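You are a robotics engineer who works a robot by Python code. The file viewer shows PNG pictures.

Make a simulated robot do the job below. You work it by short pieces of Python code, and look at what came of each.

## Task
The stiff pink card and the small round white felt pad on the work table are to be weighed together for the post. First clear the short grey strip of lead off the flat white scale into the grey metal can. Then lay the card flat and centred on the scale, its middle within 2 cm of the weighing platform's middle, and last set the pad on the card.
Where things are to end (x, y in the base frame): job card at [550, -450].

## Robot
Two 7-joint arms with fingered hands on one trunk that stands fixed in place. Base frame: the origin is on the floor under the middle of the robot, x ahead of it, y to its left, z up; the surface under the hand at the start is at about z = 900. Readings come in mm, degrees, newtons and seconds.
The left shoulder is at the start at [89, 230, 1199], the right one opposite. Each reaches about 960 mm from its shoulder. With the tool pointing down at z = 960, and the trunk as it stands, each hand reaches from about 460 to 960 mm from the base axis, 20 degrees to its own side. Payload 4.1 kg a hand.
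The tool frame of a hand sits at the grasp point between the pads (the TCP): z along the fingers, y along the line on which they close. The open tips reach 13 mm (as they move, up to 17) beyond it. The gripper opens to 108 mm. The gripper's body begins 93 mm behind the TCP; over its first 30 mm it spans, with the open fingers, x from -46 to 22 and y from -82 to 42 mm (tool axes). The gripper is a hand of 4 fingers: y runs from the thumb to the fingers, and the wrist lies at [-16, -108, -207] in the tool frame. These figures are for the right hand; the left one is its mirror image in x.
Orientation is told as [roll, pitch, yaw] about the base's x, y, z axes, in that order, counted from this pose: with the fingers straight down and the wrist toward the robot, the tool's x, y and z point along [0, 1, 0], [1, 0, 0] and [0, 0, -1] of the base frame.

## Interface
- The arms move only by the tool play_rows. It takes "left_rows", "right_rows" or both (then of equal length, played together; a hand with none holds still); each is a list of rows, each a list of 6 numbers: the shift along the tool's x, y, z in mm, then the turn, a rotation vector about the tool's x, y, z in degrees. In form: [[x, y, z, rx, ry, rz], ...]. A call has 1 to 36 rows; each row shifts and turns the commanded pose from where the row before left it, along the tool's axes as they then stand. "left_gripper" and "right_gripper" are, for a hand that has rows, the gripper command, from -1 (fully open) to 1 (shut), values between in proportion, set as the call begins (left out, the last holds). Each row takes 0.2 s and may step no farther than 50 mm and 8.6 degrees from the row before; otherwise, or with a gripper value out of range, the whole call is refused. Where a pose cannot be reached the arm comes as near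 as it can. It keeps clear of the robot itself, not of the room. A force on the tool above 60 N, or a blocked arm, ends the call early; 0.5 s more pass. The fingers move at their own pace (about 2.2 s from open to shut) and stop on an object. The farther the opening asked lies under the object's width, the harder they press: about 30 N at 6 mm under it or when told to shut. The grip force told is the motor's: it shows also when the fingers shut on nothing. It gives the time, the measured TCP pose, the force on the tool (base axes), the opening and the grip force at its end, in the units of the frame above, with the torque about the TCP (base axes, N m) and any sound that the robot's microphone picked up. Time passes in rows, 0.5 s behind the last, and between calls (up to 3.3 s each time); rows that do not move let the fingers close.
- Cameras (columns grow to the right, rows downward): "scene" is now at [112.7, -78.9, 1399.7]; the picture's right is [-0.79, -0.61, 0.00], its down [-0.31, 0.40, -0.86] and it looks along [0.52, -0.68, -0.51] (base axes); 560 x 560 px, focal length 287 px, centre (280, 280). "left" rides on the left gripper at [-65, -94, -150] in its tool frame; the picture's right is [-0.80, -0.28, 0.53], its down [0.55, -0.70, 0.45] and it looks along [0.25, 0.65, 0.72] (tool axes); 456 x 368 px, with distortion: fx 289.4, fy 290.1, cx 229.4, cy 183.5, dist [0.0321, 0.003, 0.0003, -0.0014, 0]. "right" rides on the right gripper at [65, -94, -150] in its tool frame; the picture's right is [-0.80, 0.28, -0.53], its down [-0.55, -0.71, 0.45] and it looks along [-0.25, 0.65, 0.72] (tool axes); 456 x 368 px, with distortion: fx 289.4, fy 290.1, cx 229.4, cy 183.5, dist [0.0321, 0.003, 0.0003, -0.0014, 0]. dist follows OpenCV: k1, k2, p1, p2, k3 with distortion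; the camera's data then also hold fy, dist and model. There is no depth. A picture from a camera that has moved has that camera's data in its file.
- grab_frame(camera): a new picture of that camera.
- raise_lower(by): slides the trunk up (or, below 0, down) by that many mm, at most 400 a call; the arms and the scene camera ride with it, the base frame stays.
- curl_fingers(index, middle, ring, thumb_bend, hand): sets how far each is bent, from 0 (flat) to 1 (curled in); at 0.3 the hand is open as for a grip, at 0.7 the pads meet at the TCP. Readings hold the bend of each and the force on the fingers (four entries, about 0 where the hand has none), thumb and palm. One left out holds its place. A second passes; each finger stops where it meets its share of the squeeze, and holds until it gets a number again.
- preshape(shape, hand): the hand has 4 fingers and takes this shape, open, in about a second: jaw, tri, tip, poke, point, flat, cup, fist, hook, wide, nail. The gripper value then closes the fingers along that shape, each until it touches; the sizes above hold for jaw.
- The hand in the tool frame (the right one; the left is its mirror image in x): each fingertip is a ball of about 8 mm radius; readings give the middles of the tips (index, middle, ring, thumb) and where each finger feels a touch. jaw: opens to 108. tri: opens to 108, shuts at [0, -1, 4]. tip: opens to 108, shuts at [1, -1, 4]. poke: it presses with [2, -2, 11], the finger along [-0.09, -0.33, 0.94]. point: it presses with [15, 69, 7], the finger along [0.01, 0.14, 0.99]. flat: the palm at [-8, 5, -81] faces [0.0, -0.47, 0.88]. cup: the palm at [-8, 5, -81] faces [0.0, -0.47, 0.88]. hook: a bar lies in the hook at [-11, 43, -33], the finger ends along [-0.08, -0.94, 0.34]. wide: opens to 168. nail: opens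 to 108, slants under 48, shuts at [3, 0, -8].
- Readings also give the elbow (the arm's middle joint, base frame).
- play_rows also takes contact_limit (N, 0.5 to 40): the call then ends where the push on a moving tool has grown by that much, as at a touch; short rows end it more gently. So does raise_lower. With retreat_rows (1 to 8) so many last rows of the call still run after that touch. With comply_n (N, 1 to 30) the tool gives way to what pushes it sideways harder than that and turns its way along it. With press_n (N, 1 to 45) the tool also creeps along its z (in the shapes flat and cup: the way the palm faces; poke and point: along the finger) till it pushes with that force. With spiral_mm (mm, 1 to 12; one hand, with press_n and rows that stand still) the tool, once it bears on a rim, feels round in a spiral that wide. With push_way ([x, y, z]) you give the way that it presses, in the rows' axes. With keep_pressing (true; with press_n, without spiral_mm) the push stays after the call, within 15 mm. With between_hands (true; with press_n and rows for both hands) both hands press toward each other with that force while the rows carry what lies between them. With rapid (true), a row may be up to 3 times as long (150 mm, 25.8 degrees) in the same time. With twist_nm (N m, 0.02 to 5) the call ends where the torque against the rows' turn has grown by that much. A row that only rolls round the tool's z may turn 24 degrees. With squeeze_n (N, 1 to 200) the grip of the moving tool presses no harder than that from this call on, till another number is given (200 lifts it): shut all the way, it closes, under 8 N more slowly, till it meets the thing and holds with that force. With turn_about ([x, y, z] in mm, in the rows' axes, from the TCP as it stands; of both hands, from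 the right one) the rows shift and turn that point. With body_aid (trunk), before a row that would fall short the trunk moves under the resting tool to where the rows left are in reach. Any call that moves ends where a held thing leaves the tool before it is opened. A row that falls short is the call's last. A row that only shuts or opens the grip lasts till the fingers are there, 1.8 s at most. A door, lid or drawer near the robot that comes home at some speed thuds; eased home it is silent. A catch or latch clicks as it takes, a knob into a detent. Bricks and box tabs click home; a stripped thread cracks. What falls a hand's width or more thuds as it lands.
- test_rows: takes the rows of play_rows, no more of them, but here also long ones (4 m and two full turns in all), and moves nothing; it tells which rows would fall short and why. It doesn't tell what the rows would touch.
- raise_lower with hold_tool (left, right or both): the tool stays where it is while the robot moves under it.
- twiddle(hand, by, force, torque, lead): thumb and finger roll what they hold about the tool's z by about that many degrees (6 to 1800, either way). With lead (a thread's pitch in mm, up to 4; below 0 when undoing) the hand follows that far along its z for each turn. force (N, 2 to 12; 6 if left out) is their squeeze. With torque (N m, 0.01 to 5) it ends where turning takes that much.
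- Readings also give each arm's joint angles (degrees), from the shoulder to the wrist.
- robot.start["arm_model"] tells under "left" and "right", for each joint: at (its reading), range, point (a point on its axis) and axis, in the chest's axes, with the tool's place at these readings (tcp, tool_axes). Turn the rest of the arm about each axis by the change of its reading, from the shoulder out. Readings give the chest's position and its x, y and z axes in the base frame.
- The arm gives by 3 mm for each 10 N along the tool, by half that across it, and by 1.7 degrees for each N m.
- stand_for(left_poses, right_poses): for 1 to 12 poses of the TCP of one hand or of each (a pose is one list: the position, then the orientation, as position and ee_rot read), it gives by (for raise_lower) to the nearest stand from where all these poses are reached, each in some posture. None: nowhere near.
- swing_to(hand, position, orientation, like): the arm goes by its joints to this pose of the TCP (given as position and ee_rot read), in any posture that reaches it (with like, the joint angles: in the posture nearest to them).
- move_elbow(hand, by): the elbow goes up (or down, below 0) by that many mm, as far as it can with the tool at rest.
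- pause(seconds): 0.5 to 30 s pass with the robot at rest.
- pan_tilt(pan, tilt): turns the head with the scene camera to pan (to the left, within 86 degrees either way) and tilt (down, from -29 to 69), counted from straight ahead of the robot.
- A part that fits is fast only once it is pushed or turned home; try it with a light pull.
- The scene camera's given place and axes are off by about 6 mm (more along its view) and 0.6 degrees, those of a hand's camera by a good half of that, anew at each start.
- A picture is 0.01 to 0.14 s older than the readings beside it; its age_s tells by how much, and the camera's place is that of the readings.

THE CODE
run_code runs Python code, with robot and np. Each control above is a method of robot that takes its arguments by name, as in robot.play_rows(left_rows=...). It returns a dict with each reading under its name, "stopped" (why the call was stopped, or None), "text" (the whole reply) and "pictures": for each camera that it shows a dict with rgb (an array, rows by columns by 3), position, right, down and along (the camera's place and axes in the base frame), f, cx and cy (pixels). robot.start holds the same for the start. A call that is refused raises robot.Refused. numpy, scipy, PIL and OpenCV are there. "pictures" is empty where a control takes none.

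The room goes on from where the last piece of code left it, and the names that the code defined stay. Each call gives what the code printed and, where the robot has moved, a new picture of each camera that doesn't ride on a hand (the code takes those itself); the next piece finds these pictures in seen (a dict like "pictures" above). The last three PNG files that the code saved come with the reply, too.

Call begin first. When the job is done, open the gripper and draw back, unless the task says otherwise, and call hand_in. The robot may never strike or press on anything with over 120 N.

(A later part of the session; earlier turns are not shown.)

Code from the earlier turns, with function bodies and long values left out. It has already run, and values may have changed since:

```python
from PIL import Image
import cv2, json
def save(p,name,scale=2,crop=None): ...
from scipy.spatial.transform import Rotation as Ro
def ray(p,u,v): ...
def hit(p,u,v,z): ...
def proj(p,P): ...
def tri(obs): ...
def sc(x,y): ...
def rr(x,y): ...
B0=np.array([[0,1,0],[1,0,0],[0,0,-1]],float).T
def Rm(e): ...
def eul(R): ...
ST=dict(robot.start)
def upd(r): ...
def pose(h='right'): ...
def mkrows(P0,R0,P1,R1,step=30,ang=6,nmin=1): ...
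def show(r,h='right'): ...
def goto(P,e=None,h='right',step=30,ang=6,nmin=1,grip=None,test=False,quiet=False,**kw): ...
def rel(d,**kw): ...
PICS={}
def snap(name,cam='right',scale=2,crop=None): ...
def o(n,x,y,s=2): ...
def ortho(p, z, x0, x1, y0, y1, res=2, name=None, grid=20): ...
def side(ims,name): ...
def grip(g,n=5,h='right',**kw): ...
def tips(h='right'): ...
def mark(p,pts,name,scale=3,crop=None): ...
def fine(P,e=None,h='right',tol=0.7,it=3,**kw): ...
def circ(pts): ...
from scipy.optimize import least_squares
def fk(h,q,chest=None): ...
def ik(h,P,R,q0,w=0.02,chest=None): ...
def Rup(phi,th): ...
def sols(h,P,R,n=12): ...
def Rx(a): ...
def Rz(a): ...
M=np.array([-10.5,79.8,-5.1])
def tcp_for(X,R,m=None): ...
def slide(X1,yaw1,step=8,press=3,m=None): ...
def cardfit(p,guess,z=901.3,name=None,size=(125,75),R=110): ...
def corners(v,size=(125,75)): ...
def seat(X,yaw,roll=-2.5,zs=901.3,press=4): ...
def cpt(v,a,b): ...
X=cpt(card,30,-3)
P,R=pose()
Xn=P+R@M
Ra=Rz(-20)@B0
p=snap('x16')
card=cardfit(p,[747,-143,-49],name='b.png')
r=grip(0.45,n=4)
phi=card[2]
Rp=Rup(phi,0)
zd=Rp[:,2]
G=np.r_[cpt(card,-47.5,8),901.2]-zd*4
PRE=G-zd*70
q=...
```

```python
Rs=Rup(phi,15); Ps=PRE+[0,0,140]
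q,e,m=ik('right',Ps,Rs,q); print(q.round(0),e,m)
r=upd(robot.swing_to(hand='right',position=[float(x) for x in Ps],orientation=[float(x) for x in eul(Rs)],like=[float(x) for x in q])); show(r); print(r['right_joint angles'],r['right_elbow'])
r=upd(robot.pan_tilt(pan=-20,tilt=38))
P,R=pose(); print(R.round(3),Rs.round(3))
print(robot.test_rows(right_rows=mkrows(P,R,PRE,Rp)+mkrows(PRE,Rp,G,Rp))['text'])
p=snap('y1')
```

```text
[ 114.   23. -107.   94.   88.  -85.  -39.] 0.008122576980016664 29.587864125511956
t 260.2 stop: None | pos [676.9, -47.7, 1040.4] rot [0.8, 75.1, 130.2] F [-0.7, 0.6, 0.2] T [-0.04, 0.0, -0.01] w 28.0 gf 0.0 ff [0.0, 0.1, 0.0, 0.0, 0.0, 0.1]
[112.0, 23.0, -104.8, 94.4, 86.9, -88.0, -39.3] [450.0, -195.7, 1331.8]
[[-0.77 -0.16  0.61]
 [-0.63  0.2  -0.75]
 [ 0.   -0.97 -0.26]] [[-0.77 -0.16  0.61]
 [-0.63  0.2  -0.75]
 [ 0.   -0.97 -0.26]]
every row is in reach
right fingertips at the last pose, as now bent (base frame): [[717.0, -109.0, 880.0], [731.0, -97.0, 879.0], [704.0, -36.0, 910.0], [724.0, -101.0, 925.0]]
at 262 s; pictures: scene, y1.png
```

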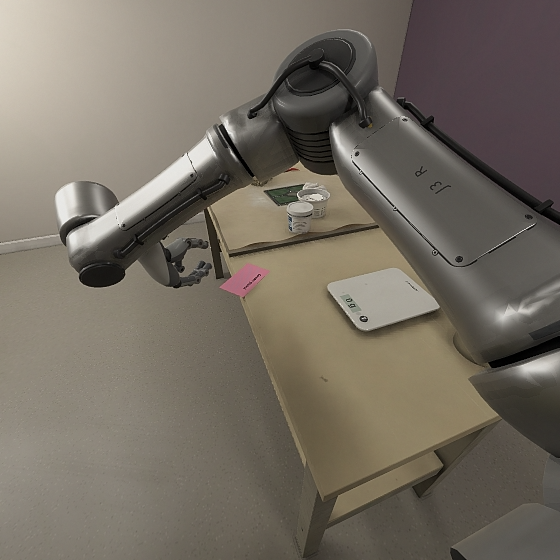

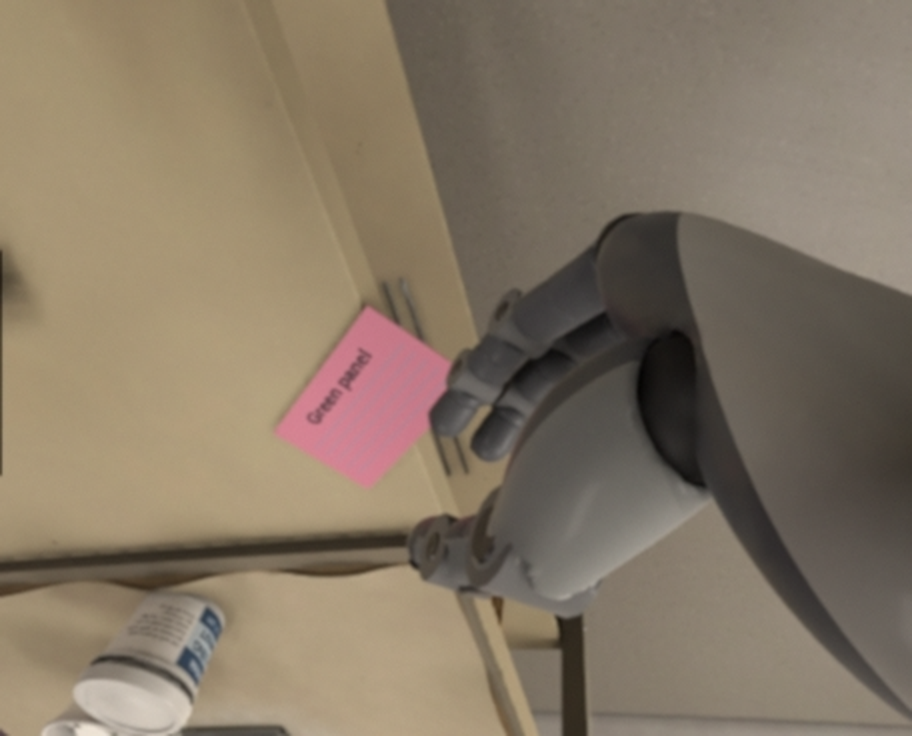

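```python
card1=cardfit(PICS['y1'],card)
goto(PRE+[0,0,40],Rp,step=20); goto(PRE,Rp,step=10); print(ST['right_joint angles'])
p=snap('y2'); card2=cardfit(p,card,name='b.png'); print(tips())
q=snap('sy2','scene',5,(150,220,310,350))
```

```text
card [ 741.  -139.6  -50.3] inliers 0.86
t 263.1 stop: None | pos [676.3, -45.8, 942.5] rot [162.4, 89.8, -68.2] F [1.0, -0.2, 0.4] T [-0.03, 0.0, 0.03] w 28.1 gf 0.1 ff [0.0, 0.1, 0.1, 0.0, 0.1, 0.0]
t 264.6 stop: None | pos [677.7, -44.8, 899.8] rot [141.3, 89.9, -89.1] F [-0.2, 0.4, -0.3] T [-0.01, -0.01, -0.04] w 28.1 gf 0.1 ff [0.0, 0.0, 0.1, 0.0, 0.1, 0.0]
[100.6, 8.4, -118.9, 86.5, 72.8, -88.9, -26.8]
card [ 736.5 -134.   -50.1] inliers 0.47
[[674.23 -54.46 877.42]
 [686.58 -42.55 876.8 ]
 [660.27  18.8  907.69]
 [681.11 -46.22 923.1 ]]
at 265 s; pictures: scene, y2.png, b.png, sy2.png
```

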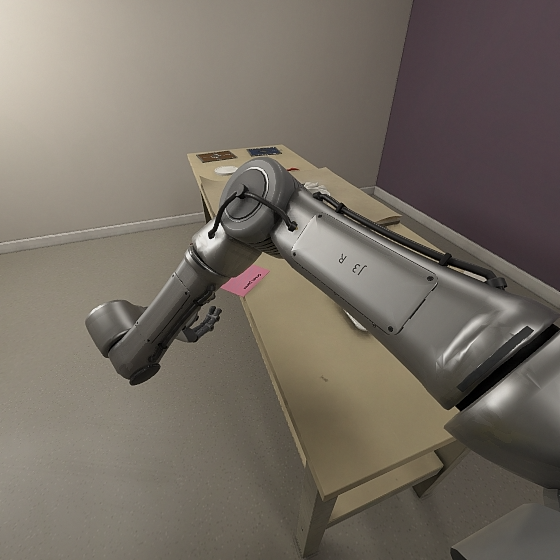

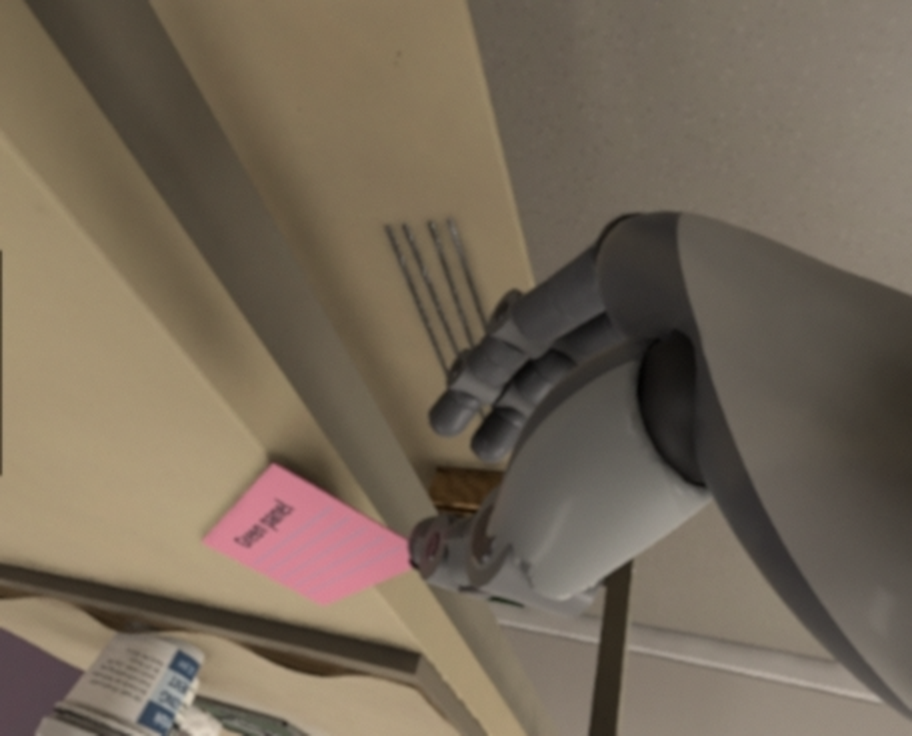

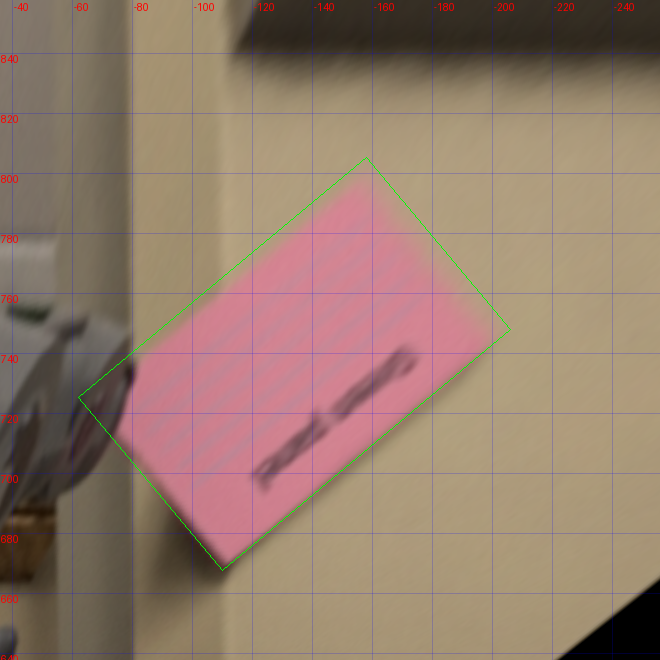

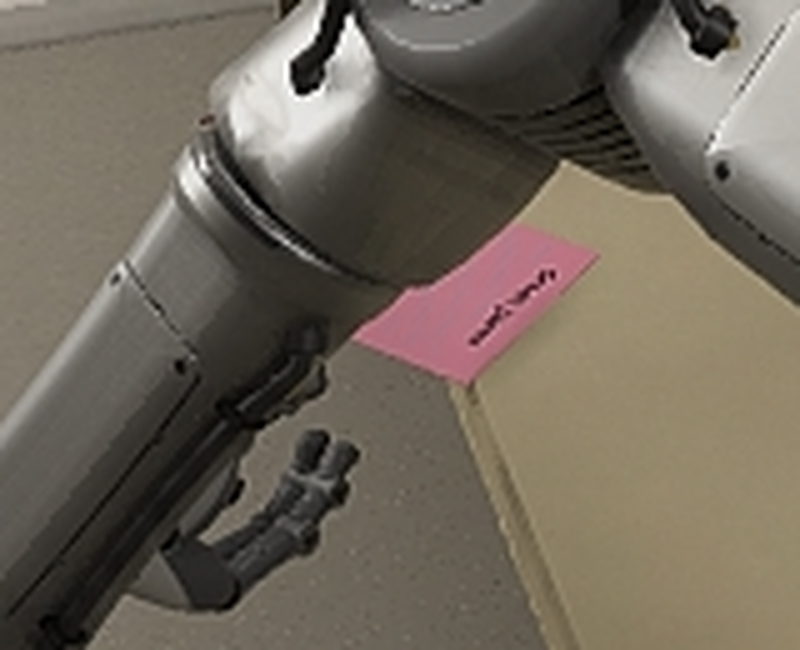

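```python
obs0={0:[('r0',391,277),('v1',440,250),('v2',304,195),('v3',243,205),('v4',419,173),('v7',530,129),('w2',419,73),('v9',487,168),('w8',371,63),('w16',471,0),('x1',363,224),('v11',511,141),('w10',473,114)],
1:[('r0',437,312),('v2',386,258),('v3',355,286),('v4',504,240),('v7',597,188),('w2',534,135),('w8',474,147),('x1',435,273),('w10',561,202)],
2:[('r0',402,381),('v1',465,394),('v2',313,371),('v3',230,472),('v4',420,388),('v5',199,92),('v6',429,51),('w2',498,326),('w8',391,279),('x1',381,381),('w10',492,312)],
3:[('r0',348,344),('v1',388,343),('v2',205,302),('v3',81,391),('v4',319,321),('v7',456,245),('w2',363,272),('v9',476,332),('w8',258,181),('x1',292,322),('v11',506,306),('w10',369,205)]}
obs0[0]=[x for x in obs0[0] if x[0]!='w16']
obs1={0:[('x16',447,350),('y1',369,487),('y2',325,604)],1:[('y1',276,431),('y2',204,540)],2:[('x16',324,637),('y1',366,305),('y2',273,463)],3:[('x16',218,456)]}
def corr(p,c):
    A=np.c_[p['right'],p['down'],p['along']]; A2=A@Ro.from_rotvec(np.radians(c[3:6])).as_matrix()
    q=dict(p); q['position']=p['position']+A@c[:3]; q['right'],q['down'],q['along']=A2.T; return q
def res(x):
    c=x[:6];out=[];sz=x[12:14]
    for ob,v in((obs0,x[6:9]),(obs1,x[9:12])):
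        cc=corners(v,sz)
        for k,l in ob.items():
            for n,u,w in l: out+=list(proj(corr(PICS[n],c),np.r_[cc[k],901.5])-[u/2-.5,w/2-.5])
    return np.r_[out,c[:3]/4,c[3:]/0.5]
s_=least_squares(res,[0,0,0,0,0,0,773,-506,0,747,-145,-50,125,75]); print(s_.x.round(2),np.sqrt((s_.fun**2).mean())); print(s_.fun[-24:-6].round(1))
CC=s_.x[:6]
for n in('x16','y1','y2'): cardfit(corr(PICS[n],CC),card,z=901.5,size=tuple(s_.x[12:14]))
```

```text
[   0.89   -0.13   -8.89   -0.39   -0.47    0.04  768.19 -504.01   -0.38  743.82 -143.57  -50.25  125.91   75.11] 0.7463185321043095
[-0.6  0.1  0.6  0.2 -0.3 -0.5  0.   0.6 -0.6  0.1 -0.1 -0.2  1.3  0.4  0.  -0.3  0.8  0.7]
card [ 743.6 -143.   -50.7] inliers 0.19
card [ 743.9 -145.   -50.1] inliers 0.21
card [ 745.9 -145.   -50.3] inliers 0.04
at 265 s; pictures: none, as the robot has not moved
```

```python
def snapc(name,scale=2):
    p=corr(snap(name,scale=scale),CC); return p
card=np.array([744,-144,-50.3])
for n,pts in(('y2',[(0,130),(150,318),(420,650)]),('x16',[(325,690),(360,330)])):
    print([hit(corr(PICS[n],CC),u/2-.5,v/2-.5,900).round(1) for u,v in pts])
G=np.r_[cpt(card,-47.5,8),901.3]-zd*4; print(G)
goto(G-zd*35,Rp,step=10)
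r=goto(G-zd*8,Rp,step=4,contact_limit=1.5)
p=snapc('y3'); mark(p,list(tips())+[np.r_[c,901.5] for c in corners(card)],'a.png',4,(80,160,320,350)); print(tips())
q=snap('sy3','scene',6,(180,230,300,330))
```

```text
[array([ 547.6, -119.9,  900. ]), array([ 604.4, -123. ,  900. ]), array([ 863., -126.,  900.])]
[array([ 658.4, -122.4,  900. ]), array([ 809.2, -120.6,  900. ])]
[717.28 -99.25 901.3 ]
t 265.8 stop: None | pos [696.0, -72.5, 903.0] rot [-53.6, 89.6, 75.4] F [0.5, -0.2, -0.4] T [0.01, 0.01, 0.01] w 28.1 gf 0.0 ff [0.0, 0.0, 0.0, 0.0, 0.0, 0.1]
t 267.6 stop: None | pos [709.6, -95.8, 898.7] rot [-9.9, 89.7, 119.7] F [0.2, -1.4, 0.3] T [-0.01, 0.01, 0.02] w 28.1 gf 0.1 ff [0.0, 0.1, 0.1, 0.0, 0.0, 0.1]
[[ 706.08 -105.31  876.27]
 [ 718.6   -93.    875.19]
 [ 692.19  -32.26  907.03]
 [ 713.07  -97.37  921.98]]
at 268 s; pictures: scene, y3.png, a.png, sy3.png
```

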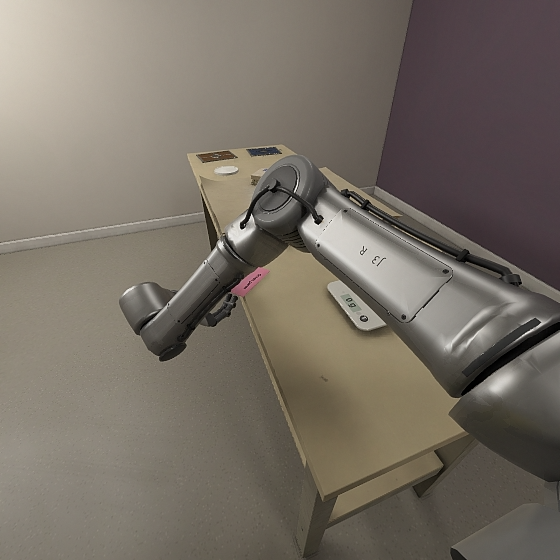

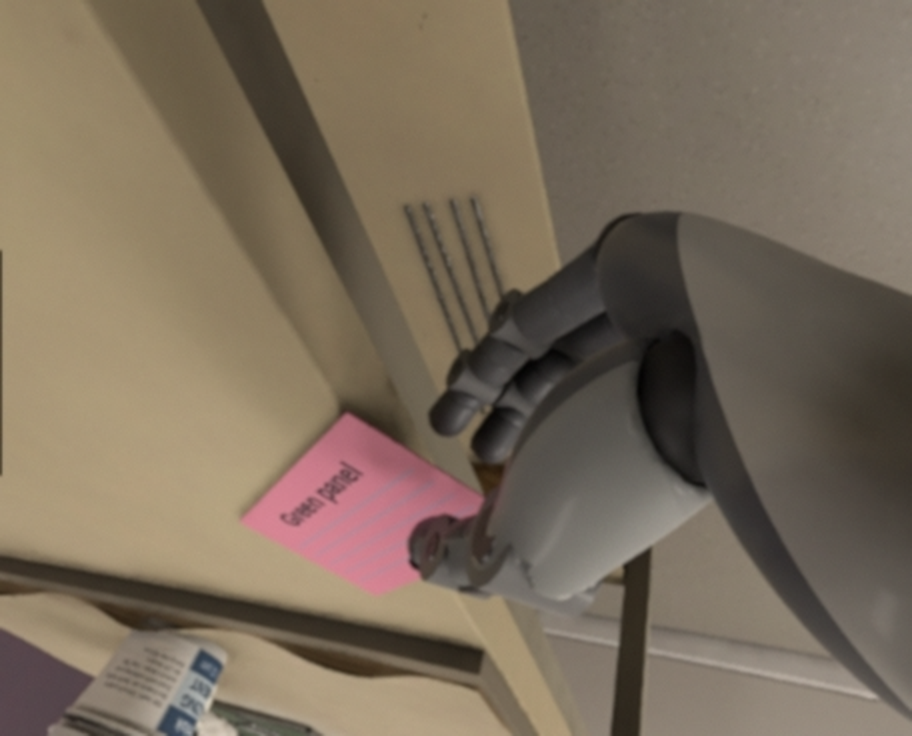

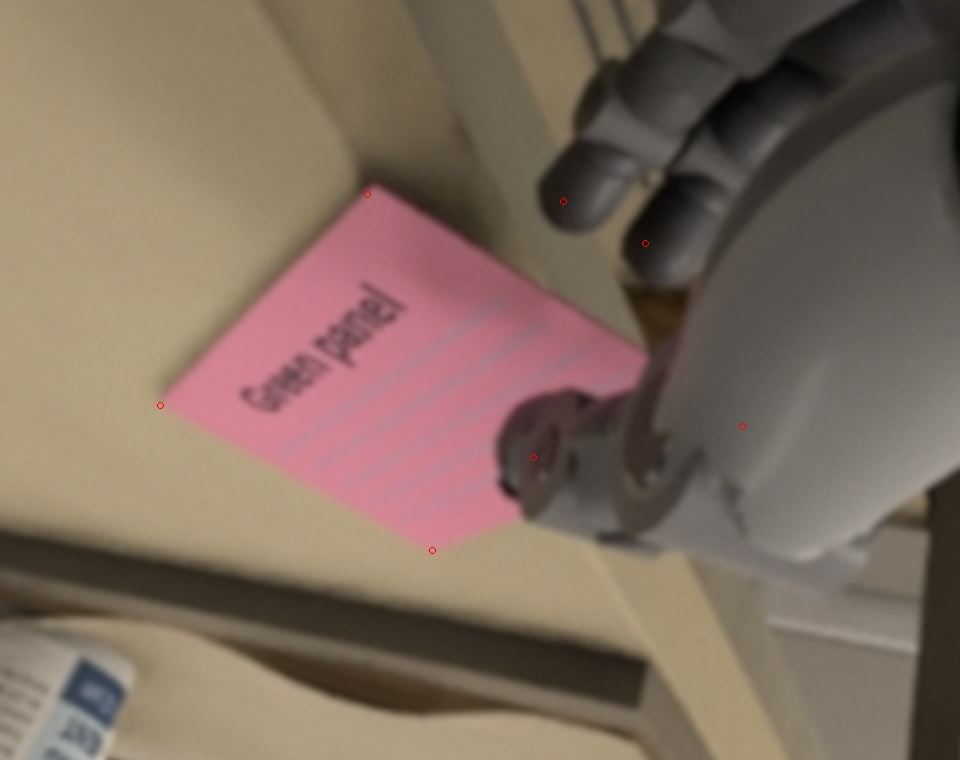

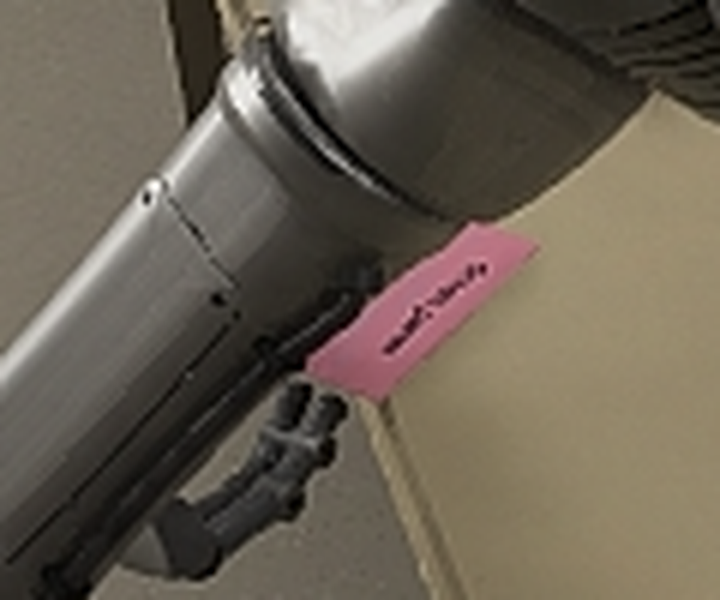

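```python
G2=G+zd*1.0+[0,0,0.5]
r=fine(G2,Rp,step=3,contact_limit=1.5,tol=0.8)
r=grip(0.82,n=3,squeeze_n=6); print(tips())
p=snapc('y4'); mark(p,list(tips())+[np.r_[c,901.5] for c in corners(card)],'a.png',4,(80,160,320,350))
```

```text
t 270.2 stop: None | pos [719.0, -100.6, 902.2] rot [-160.2, 89.8, -30.7] F [0.0, -0.3, 0.5] T [0.01, -0.02, 0.05] w 28.1 gf 0.0 ff [0.0, 0.0, 0.0, 0.0, 0.0, 0.0]
t 271.8 stop: None | pos [718.8, -100.1, 902.3] rot [-161.5, 89.7, -32.0] F [-0.2, -0.1, -0.2] T [0.02, -0.02, -0.03] w 10.2 gf 0.1 ff [0.1, 0.0, 0.0, 0.0, 0.0, 0.0]
[[8.8, 12.3, 3.7], [-9.8, 13.5, 3.8], [-27.1, -8.0, -60.1], [-0.2, -13.4, 2.9]] [0.67, 0.66, 0.95, 0.66]
[[ 714.42 -108.59  890.  ]
 [ 728.84  -96.84  888.84]
 [ 701.45  -36.47  910.05]
 [ 720.74 -102.17  915.71]]
at 272 s; pictures: scene, y4.png, a.png
```

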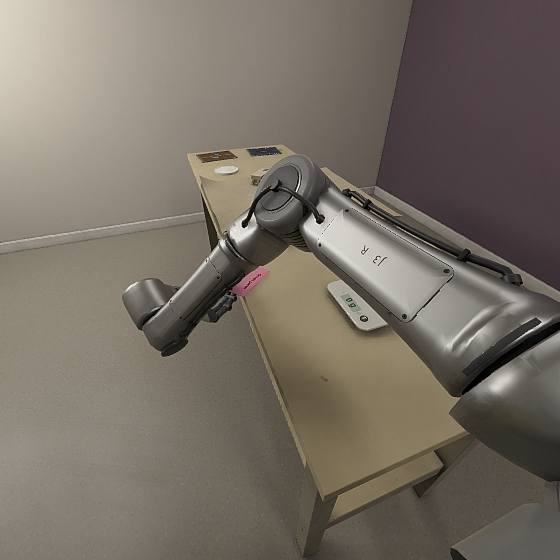

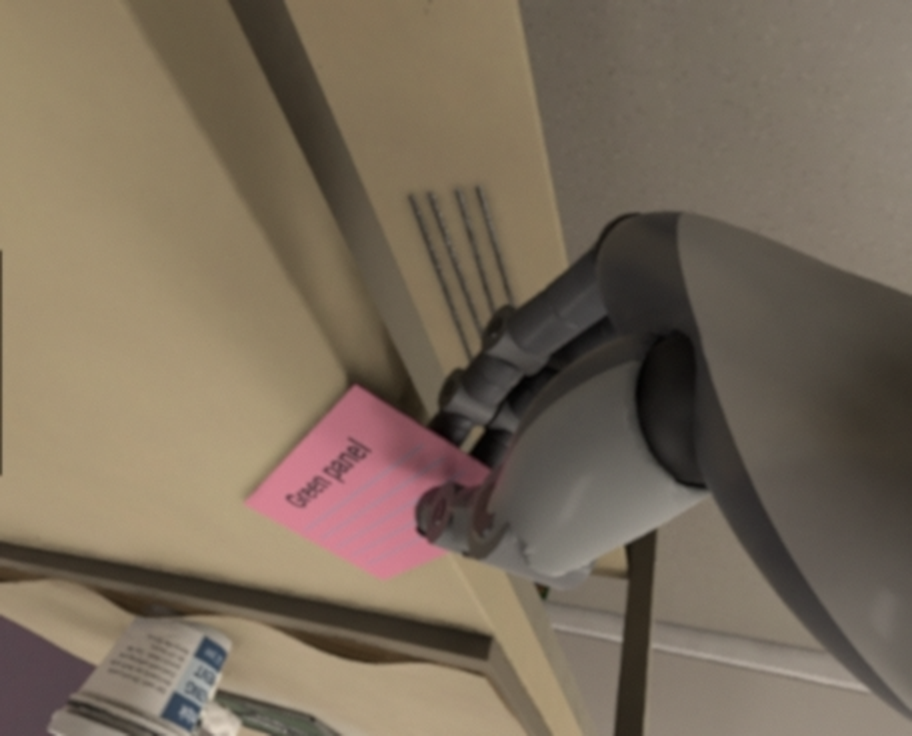

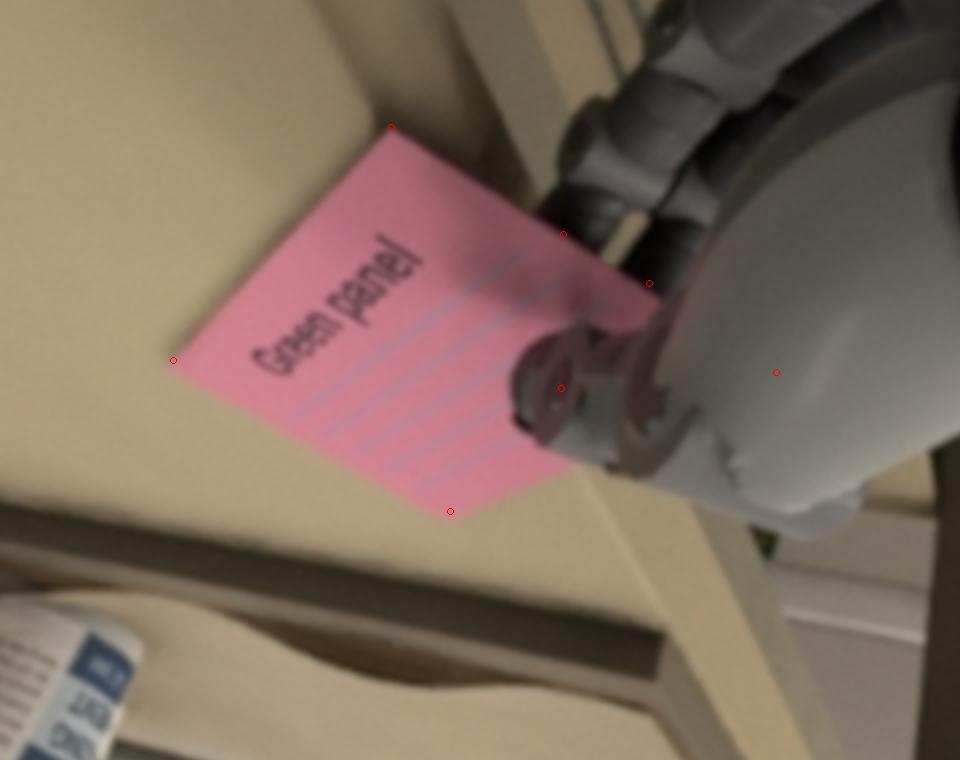

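```python
r=grip(1,n=8,squeeze_n=6); print(tips())
p=snapc('y5'); mark(p,[np.r_[c,901.5] for c in corners(card)],'a.png',4,(80,160,320,350))
```

```text
t 274.5 stop: None | pos [718.8, -100.1, 902.2] rot [-160.1, 89.8, -30.6] F [0.3, -0.8, 0.4] T [0.0, -0.02, 0.03] w 0.7 gf 6.1 ff [2.7, 2.1, 0.0, 0.0, 4.6, 0.1]
  > right_touch: [[9.7, 1.0, 3.9], [-9.0, 0.1, 3.9], -, [0.8, -2.5, 3.1]]
[[8.7, 5.6, 4.5], [-9.0, 6.3, 4.9], [-27.1, -5.1, -71.0], [0.4, -9.0, 3.6]] [0.7, 0.7, 1.0, 0.69]
[[ 714.97 -109.12  896.6 ]
 [ 728.88  -98.17  895.93]
 [ 694.53  -28.07  907.1 ]
 [ 720.75 -103.12  911.21]]
at 275 s; pictures: scene, y5.png, a.png
```

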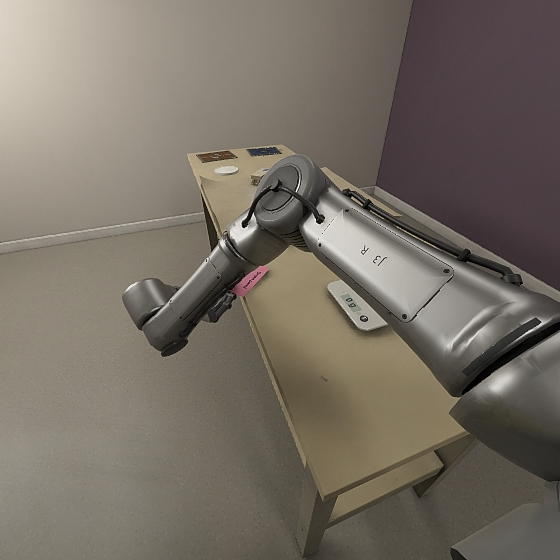

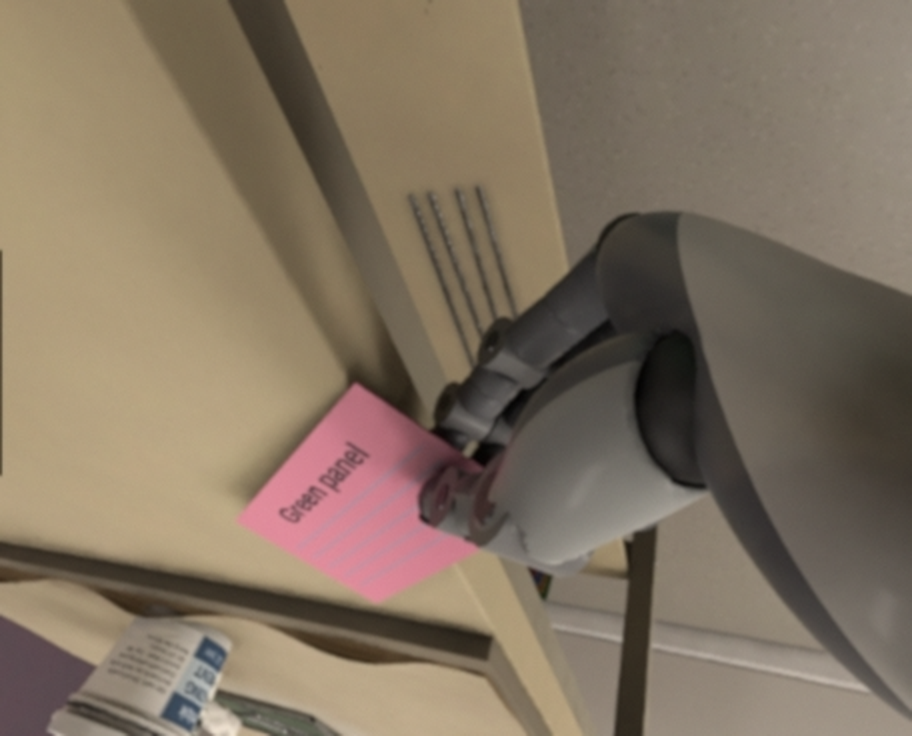

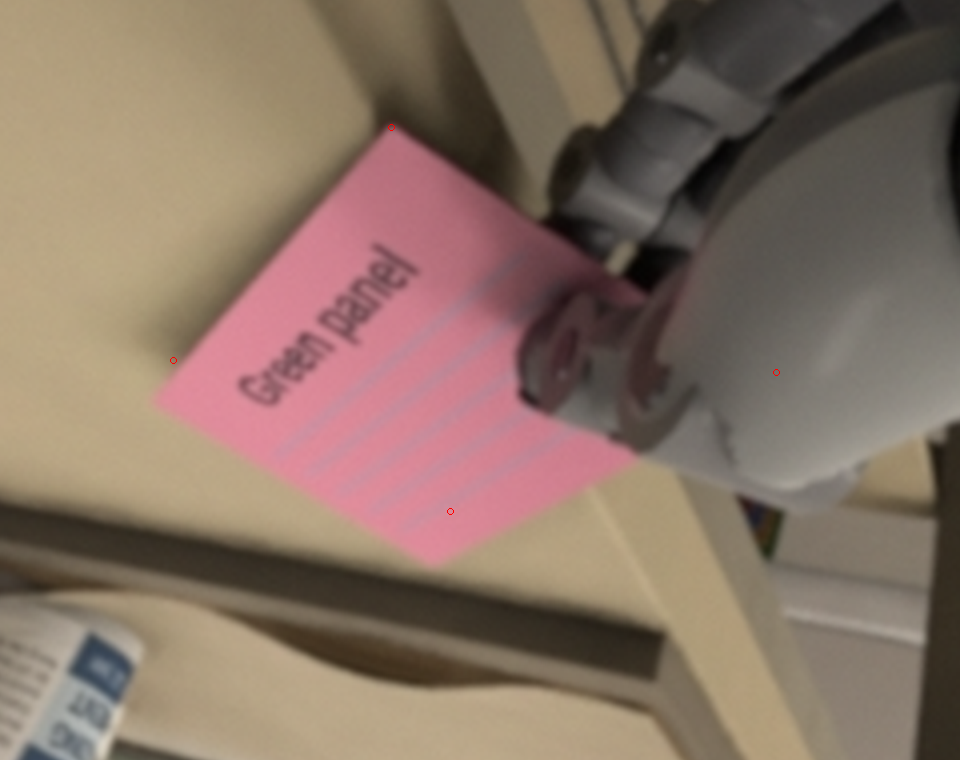

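```python
def cardpose(p,init=None,name=None):
    # 6-dof fit of the card to the pink outline, in the tool frame
    im=cv2.GaussianBlur(cv2.resize(np.asarray(p['rgb']).astype(np.float32),None,fx=2,fy=2,interpolation=cv2.INTER_CUBIC),(0,0),1)
    r_,g_,b_=im[...,0],im[...,1],im[...,2]
    pink=(((r_-g_)/(r_+g_+1)>0.12)&(b_>0.9*g_)&(r_>80)).astype(np.uint8)
    cs,_=cv2.findContours(pink,cv2.RETR_EXTERNAL,cv2.CHAIN_APPROX_NONE); c=max(cs,key=cv2.contourArea)
    return cv2.approxPolyDP(c,3,True)[:,0,:]
print(cardpose(PICS['y5']).tolist())
r=rel([0,0,20],step=5)
r=goto(G2+[0,0,85],Rup(phi,8),step=12)
r=goto([700,-190,1000],Rup(phi+5,15),step=15)
p=snapc('y6'); print(cardpose(p).tolist()); print(ST['right_joint angles'])
```

```text
[[353, 382], [236, 520], [378, 603], [476, 552], [478, 544], [469, 538], [443, 533], [436, 527], [438, 515], [431, 513], [429, 523], [420, 517], [420, 495], [430, 467], [453, 451], [360, 383]]
t 275.8 stop: None | pos [719.9, -99.8, 923.4] rot [-152.2, 89.9, -22.7] F [0.7, -1.5, 0.1] T [-0.01, 0.0, -0.02] w 0.0 gf 6.3 ff [2.7, 2.2, 0.0, 0.0, 4.8, 0.0]
  > right_touch: [[9.5, 1.1, 3.6], [-8.7, -0.2, 3.8], -, [1.8, -2.0, 3.0]]
t 277.5 stop: None | pos [717.2, -100.3, 985.7] rot [-0.4, 82.1, 128.9] F [0.6, -0.7, 0.4] T [0.0, 0.02, -0.01] w 0.0 gf 6.7 ff [2.4, 2.2, 0.0, 0.0, 4.6, 0.0]
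  > right_touch: [[9.6, 0.9, 3.7], [-7.7, -0.1, 4.1], -, [0.6, -2.4, 3.4]]
t 279.4 stop: None | pos [698.0, -188.7, 1000.5] rot [0.0, 75.1, 134.1] F [0.0, 0.4, -0.7] T [0.0, -0.01, 0.0] w 0.0 gf 5.5 ff [2.5, 2.3, 0.0, 0.0, 4.6, 0.0]
  > right_touch: [[9.9, 1.8, 4.2], [-8.1, 0.5, 4.2], -, [1.6, -2.1, 2.9]]
[[355, 384], [236, 518], [280, 548], [377, 600], [481, 548], [471, 538], [444, 532], [420, 518], [419, 495], [427, 470], [453, 450]]
[105.6, 40.8, -111.1, 108.0, 71.8, -80.4, -43.0]
at 279 s; pictures: scene, y6.png
```

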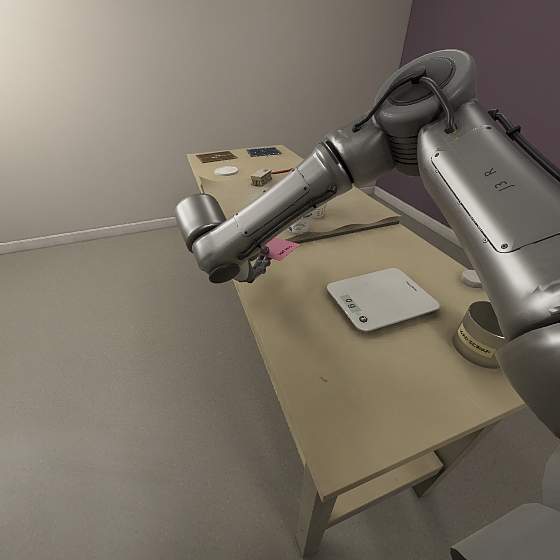

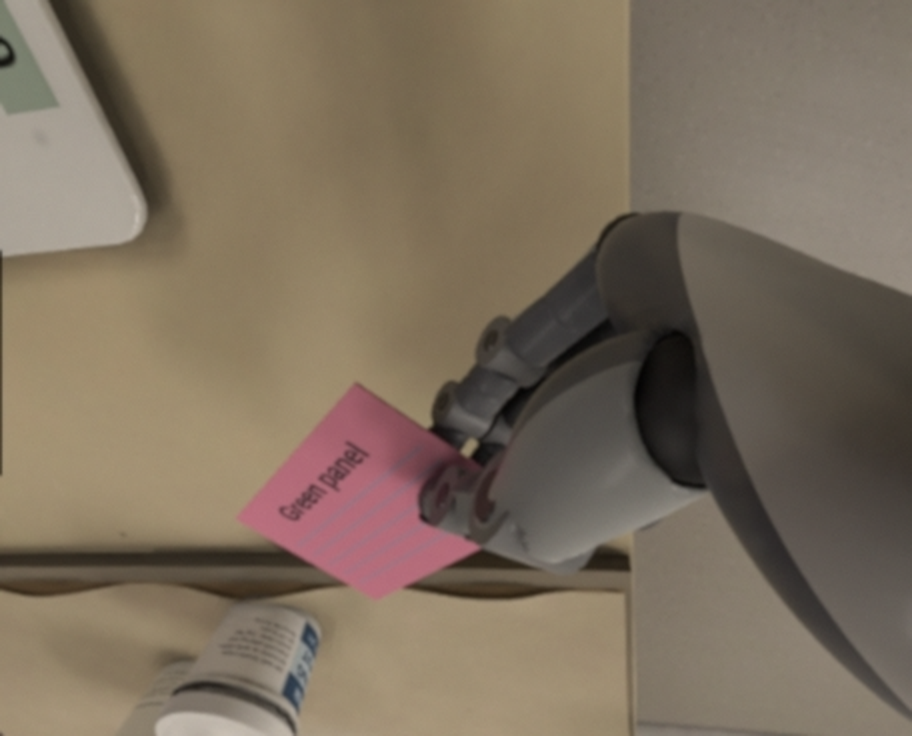

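```python
P,R=pose(); pc=corr(PICS['y6'],CC)
pt=dict(pc); pt['position']=R.T@(pc['position']-P)
for k in('right','down','along'): pt[k]=R.T@pc[k]
print(pt['position'])
def cc3(x):
    Rc=Ro.from_rotvec(np.radians(x[3:])).as_matrix()
    return np.array([x[:3]+Rc@np.array(v) for v in([37.5,0,-62.5],[37.5,0,62.5],[-37.5,0,62.5],[-37.5,0,-62.5])]),Rc
px=np.array([[355,382],[236,519],[377,600]])/2-.5
def f(x):
    c,Rc=cc3(x); return np.r_[np.ravel([proj(pt,c[i])-px[i] for i in range(3)]),(Rc[:,1]@(np.array([1,-1,3.8])-x[:3]))*2,x[5]*0.2,(x[0]-8)*0.1]
s_=least_squares(f,[8,-5,50,6,0,0]); CT,Rc=cc3(s_.x); print(s_.x.round(1),s_.fun.round(1)); print(CT.round(1))
def onx(u,v,x):
    o_,d=ray(pt,u/2-.5,v/2-.5); return (o_+d*(x-o_[0])/d[0]).round(1)
for w,dip,pip,ball in((0,(447,405),(492,343),(9,5.6,4.5)),(28,(459,368),(505,310),(9,22.4,4.8)),(69,(474,333),(516,287),(9.4,41,4.8)),(108,(485,320),(517,293),(9,61,4.2))):
    D=onx(*dip,16); Q=onx(*pip,17.5); print(w,'DIP',D,'PIP',Q,'slant',round(np.degrees(np.arctan2(D[1]-ball[1],ball[2]-D[2]))),'len',np.hypot(D[1]-ball[1],D[2]-ball[2]).round(1))
```

```text
[  67.42  -96.82 -156.92]
[ 9.6 -4.  48.3  4.2 -0.5  1.7] [ 0.   0.  -0.   0.   0.  -0.  -0.   0.3  0.2]
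[[ 47.6   1.7 -13.6]
 [ 46.6  -7.6 111.1]
 [-28.4  -9.8 110.3]
 [-27.3  -0.5 -14.4]]
0 DIP [16.  18.3 -7.4] PIP [ 17.5  31.7 -30.2] slant 47 len 17.4
28 DIP [16.  37.6 -4.4] PIP [ 17.5  47.6 -30.9] slant 59 len 17.8
69 DIP [16.  55.8 -5.3] PIP [ 17.5  58.1 -33.2] slant 56 len 17.9
108 DIP [ 16.   58.6 -11.5] PIP [ 17.5  52.5 -35.9] slant -9 len 15.9
at 279 s; pictures: none, as the robot has not moved
```

```python
side([ortho(corr(PICS[n],CC),918.3,450,650,-560,-310,2.4,None,10) for n in('v7','w13')],'a.png')
TH=55
Rl=Rup(0,TH)
far=(CT[1]+CT[2])/2
FOOT=np.array([612.5,-447,918.8])
T0=FOOT-Rl@far; print(T0,[(T0+Rl@c).round(1) for c in CT])
P,R=pose(); A=np.array([600,-330,1060.]);RA=Rup(-25,35)
rows=mkrows(P,R,A,RA,20,4)+mkrows(A,RA,T0+[0,0,25],Rl,20,4)
print(len(rows)); print(robot.test_rows(right_rows=rows+mkrows(T0+[0,0,25],Rl,T0,Rl)+mkrows(T0,Rl,[535,-438,965],Rl)+mkrows(np.array([535,-438,965]),Rl,[500,-438,965],Rl))['text'])
q=np.array(ST['right_joint angles'])
for P_,R_ in((A,RA),(T0,Rl),(np.array([535,-438,965]),Rl),(np.array([500,-438,965]),Rl)):
    q,e,m=ik('right',P_,R_,q); pts=fk('right',q)[2]; print(q.round(0),round(m),pts[3].round(0),pts[5].round(0))
```

```text
[ 541.93 -437.87 1004.48] [array([ 532.7, -485.5, 1014.6]), array([ 611.8, -484.5,  917.8]), array([ 613.2, -409.5,  919.8]), array([ 534.1, -410.5, 1016.6])]
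18
every row is in reach
right fingertips at the last pose, as now bent (base frame): [[499.0, -450.0, 957.0], [500.0, -431.0, 958.0], [466.0, -413.0, 1025.0], [511.0, -441.0, 966.0]]
[ 95.  80. -88. 130.  85. -79. -85.] 14 [ 293. -534. 1310.] [ 509. -270. 1267.]
[  79.   94.  -77.  122.  103.  -82. -136.] 22 [ 211. -582. 1283.] [ 512. -422. 1236.]
[  72.   93.  -75.  123.   98.  -79. -134.] 21 [ 211. -586. 1266.] [ 505. -422. 1197.]
[  65.   97.  -69.  130.   98.  -79. -133.] 14 [ 181. -594. 1267.] [ 470. -422. 1197.]
at 279 s; pictures: scene, a.png
```

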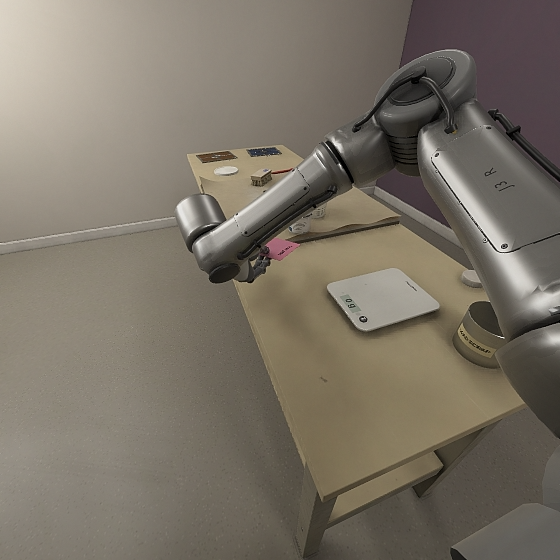

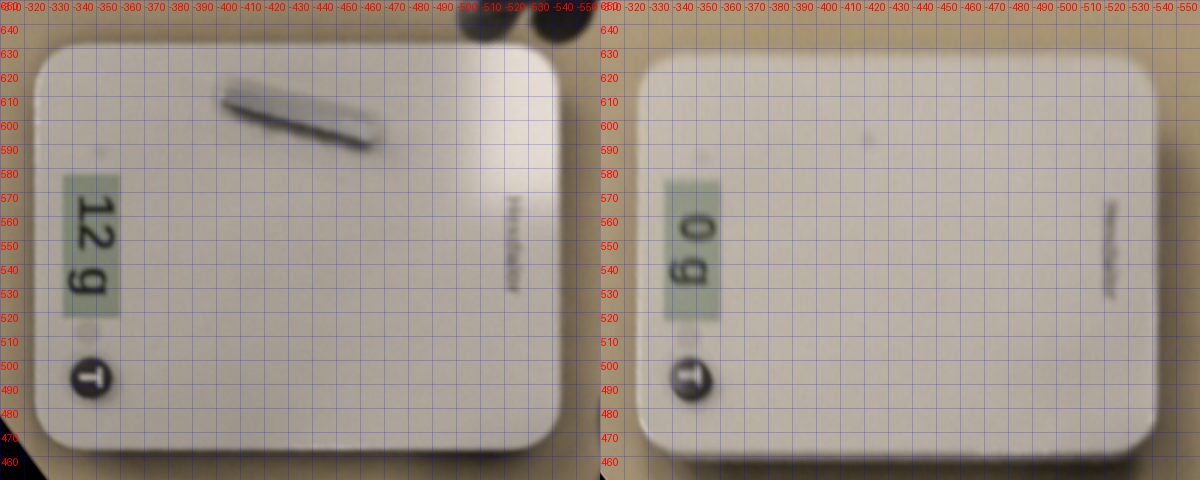

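```python
FOOT=np.array([610.5,-446,918.8]); T0=FOOT-Rl@far
P,R=pose()
rows=mkrows(P,R,A,RA,20,4)+mkrows(A,RA,T0+[0,0,28],Rl,20,4)
r=upd(robot.play_rows(right_rows=rows)); show(r); print(r['right_joint angles'])
r=upd(robot.pan_tilt(pan=-42,tilt=40))
p=snapc('z1'); P,R=pose(); print([(P+R@c).round(1) for c in CT]); print(cardpose(p).tolist())
q=snap('sz1','scene',4,(160,160,400,400))
```

```text
t 284.4 stop: None | pos [542.8, -440.2, 1034.0] rot [-0.3, 34.5, 179.9] F [0.9, 0.8, 0.6] T [0.0, -0.02, 0.02] w 0.0 gf 6.6 ff [2.7, 2.1, 0.1, 0.0, 4.8, 0.0]
  > right_touch: [[9.4, 1.3, 4.3], [-9.8, 0.1, 4.3], -, [0.9, -2.0, 4.1]]
[112.0, 93.3, -110.8, 120.7, 109.1, -77.6, -138.7]
[array([ 533.8, -487.9, 1044. ]), array([ 612. , -486.3,  946.6]), array([ 613.3, -411.4,  948.8]), array([ 535. , -412.9, 1046.3])]
[[358, 383], [226, 523], [353, 597], [370, 603], [466, 555], [476, 544], [445, 534], [420, 516], [420, 495], [428, 471], [437, 461], [449, 458], [452, 449], [429, 428]]
at 286 s; pictures: scene, z1.png, sz1.png
```

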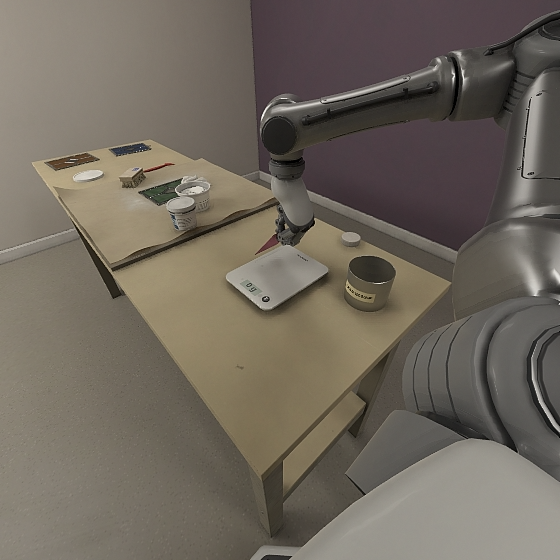

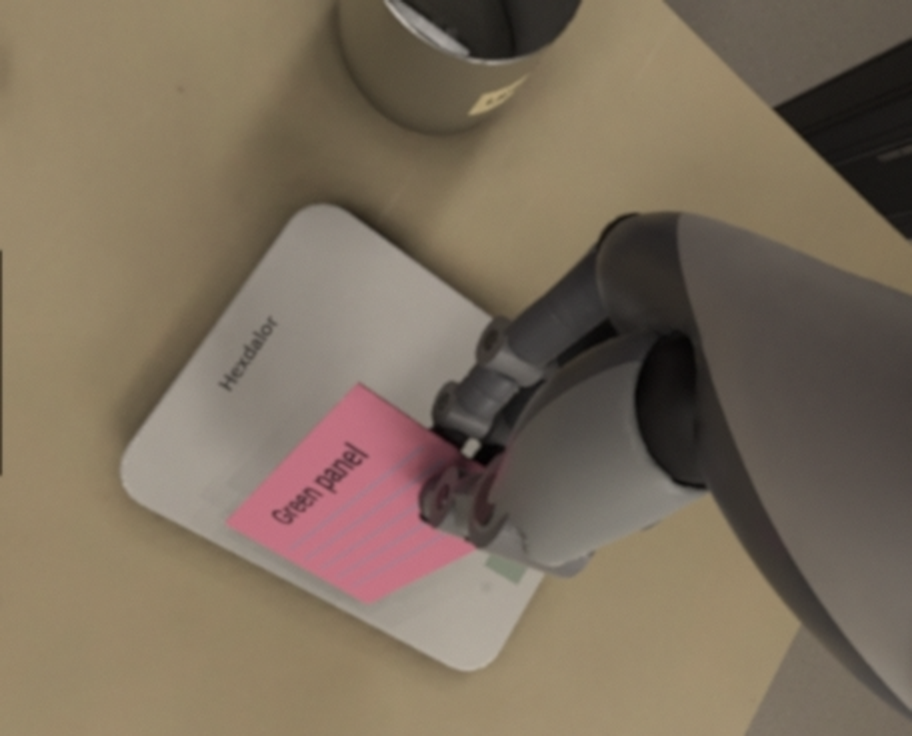

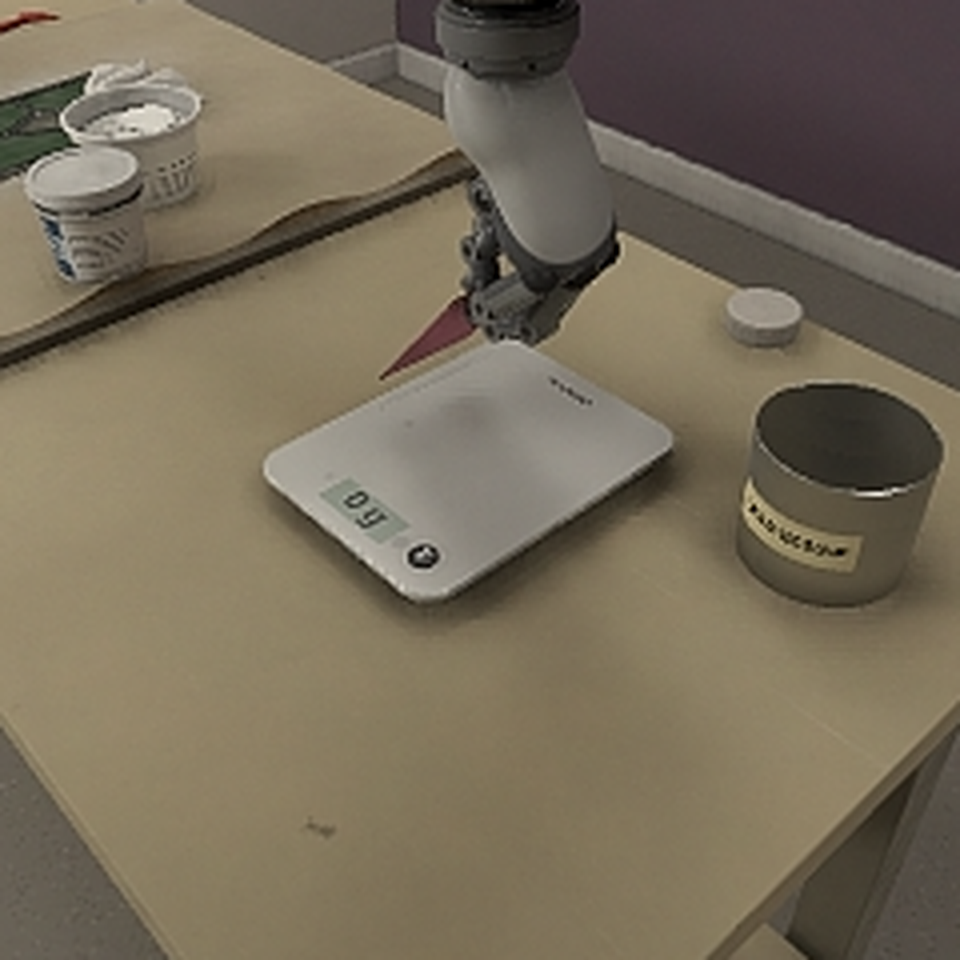

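```python
px=np.array([[358,382],[226,523],[369,605]])/2-.5
s_=least_squares(f,s_.x); CT,Rc=cc3(s_.x); print(s_.x.round(1)); print(CT.round(1))
far=(CT[1]+CT[2])/2; T0=FOOT-Rl@far; print(T0,[(T0+Rl@c).round(1) for c in CT])
def disp(name):
    q=robot.grab_frame(camera='scene')['pictures']['scene']; PICS[name]=q
    u,v=proj(q,[548,-420,940]); u,v=int(u),int(v)
    return Image.fromarray(np.asarray(q['rgb']).astype(np.uint8)).crop((u-55,v-55,u+55,v+50)).resize((550,525),Image.LANCZOS)
goto(T0+[0,0,8],Rl,step=6)
fine(T0+[0,0,3],Rl,step=2,tol=1,it=2); a=disp('d1')
fine(T0+[0,0,-0.5],Rl,step=2,tol=1,it=1); r=upd(robot.pause(seconds=0.8)); b=disp('d2')
side([a,b],'a.png'); p=snapc('z2'); print(cardpose(p).tolist())
```

```text
[10.6 -5.6 48.5  6.1  1.   1.3]
[[ 47.    1.9 -14.2]
 [ 49.2 -11.3 110.1]
 [-25.7 -13.1 111.3]
 [-28.    0.2 -13. ]]
[ 537.01 -434.25 1002.45] [array([ 527.3, -481.2, 1013. ]), array([ 609.4, -483.5,  918.8]), array([ 611.6, -408.5,  918.8]), array([ 529.4, -406.2, 1013. ])]
t 287.1 stop: None | pos [537.3, -432.7, 1010.3] rot [-0.3, 35.2, 179.8] F [0.0, -0.1, 0.4] T [0.0, 0.02, 0.0] w 0.5 gf 5.6 ff [2.5, 2.0, 0.0, 0.0, 4.5, 0.0]
  > right_touch: [[10.3, -0.3, 2.7], [-9.8, -0.6, 4.3], -, [0.9, -2.2, 3.2]]
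t 288.9 stop: None | pos [536.2, -436.1, 1005.8] rot [0.0, 34.8, -179.8] F [-0.1, -0.4, 1.0] T [-0.01, 0.0, -0.01] w 0.2 gf 6.2 ff [2.4, 2.4, 0.0, 0.0, 4.7, 0.0]
  > right_touch: [[10.2, -0.4, 3.6], [-9.2, -0.4, 3.9], -, [1.6, -2.3, 2.7]]
t 290.0 stop: None | pos [537.5, -432.9, 1000.8] rot [-0.3, 35.1, 179.9] F [0.0, 0.9, 0.0] T [0.04, -0.02, 0.01] w 0.0 gf 6.4 ff [2.4, 2.2, 0.0, 0.1, 4.7, 0.0]
  > right_touch: [[8.9, -0.6, 4.1], [-9.5, -0.6, 3.6], -, [0.3, -1.6, 4.4]]
[[356, 382], [230, 521], [220, 538], [367, 619], [472, 557], [479, 548], [472, 540], [447, 535], [420, 517], [420, 494], [428, 471], [439, 460], [450, 458], [454, 450], [431, 428]]
at 291 s; pictures: scene, a.png, z2.png
```

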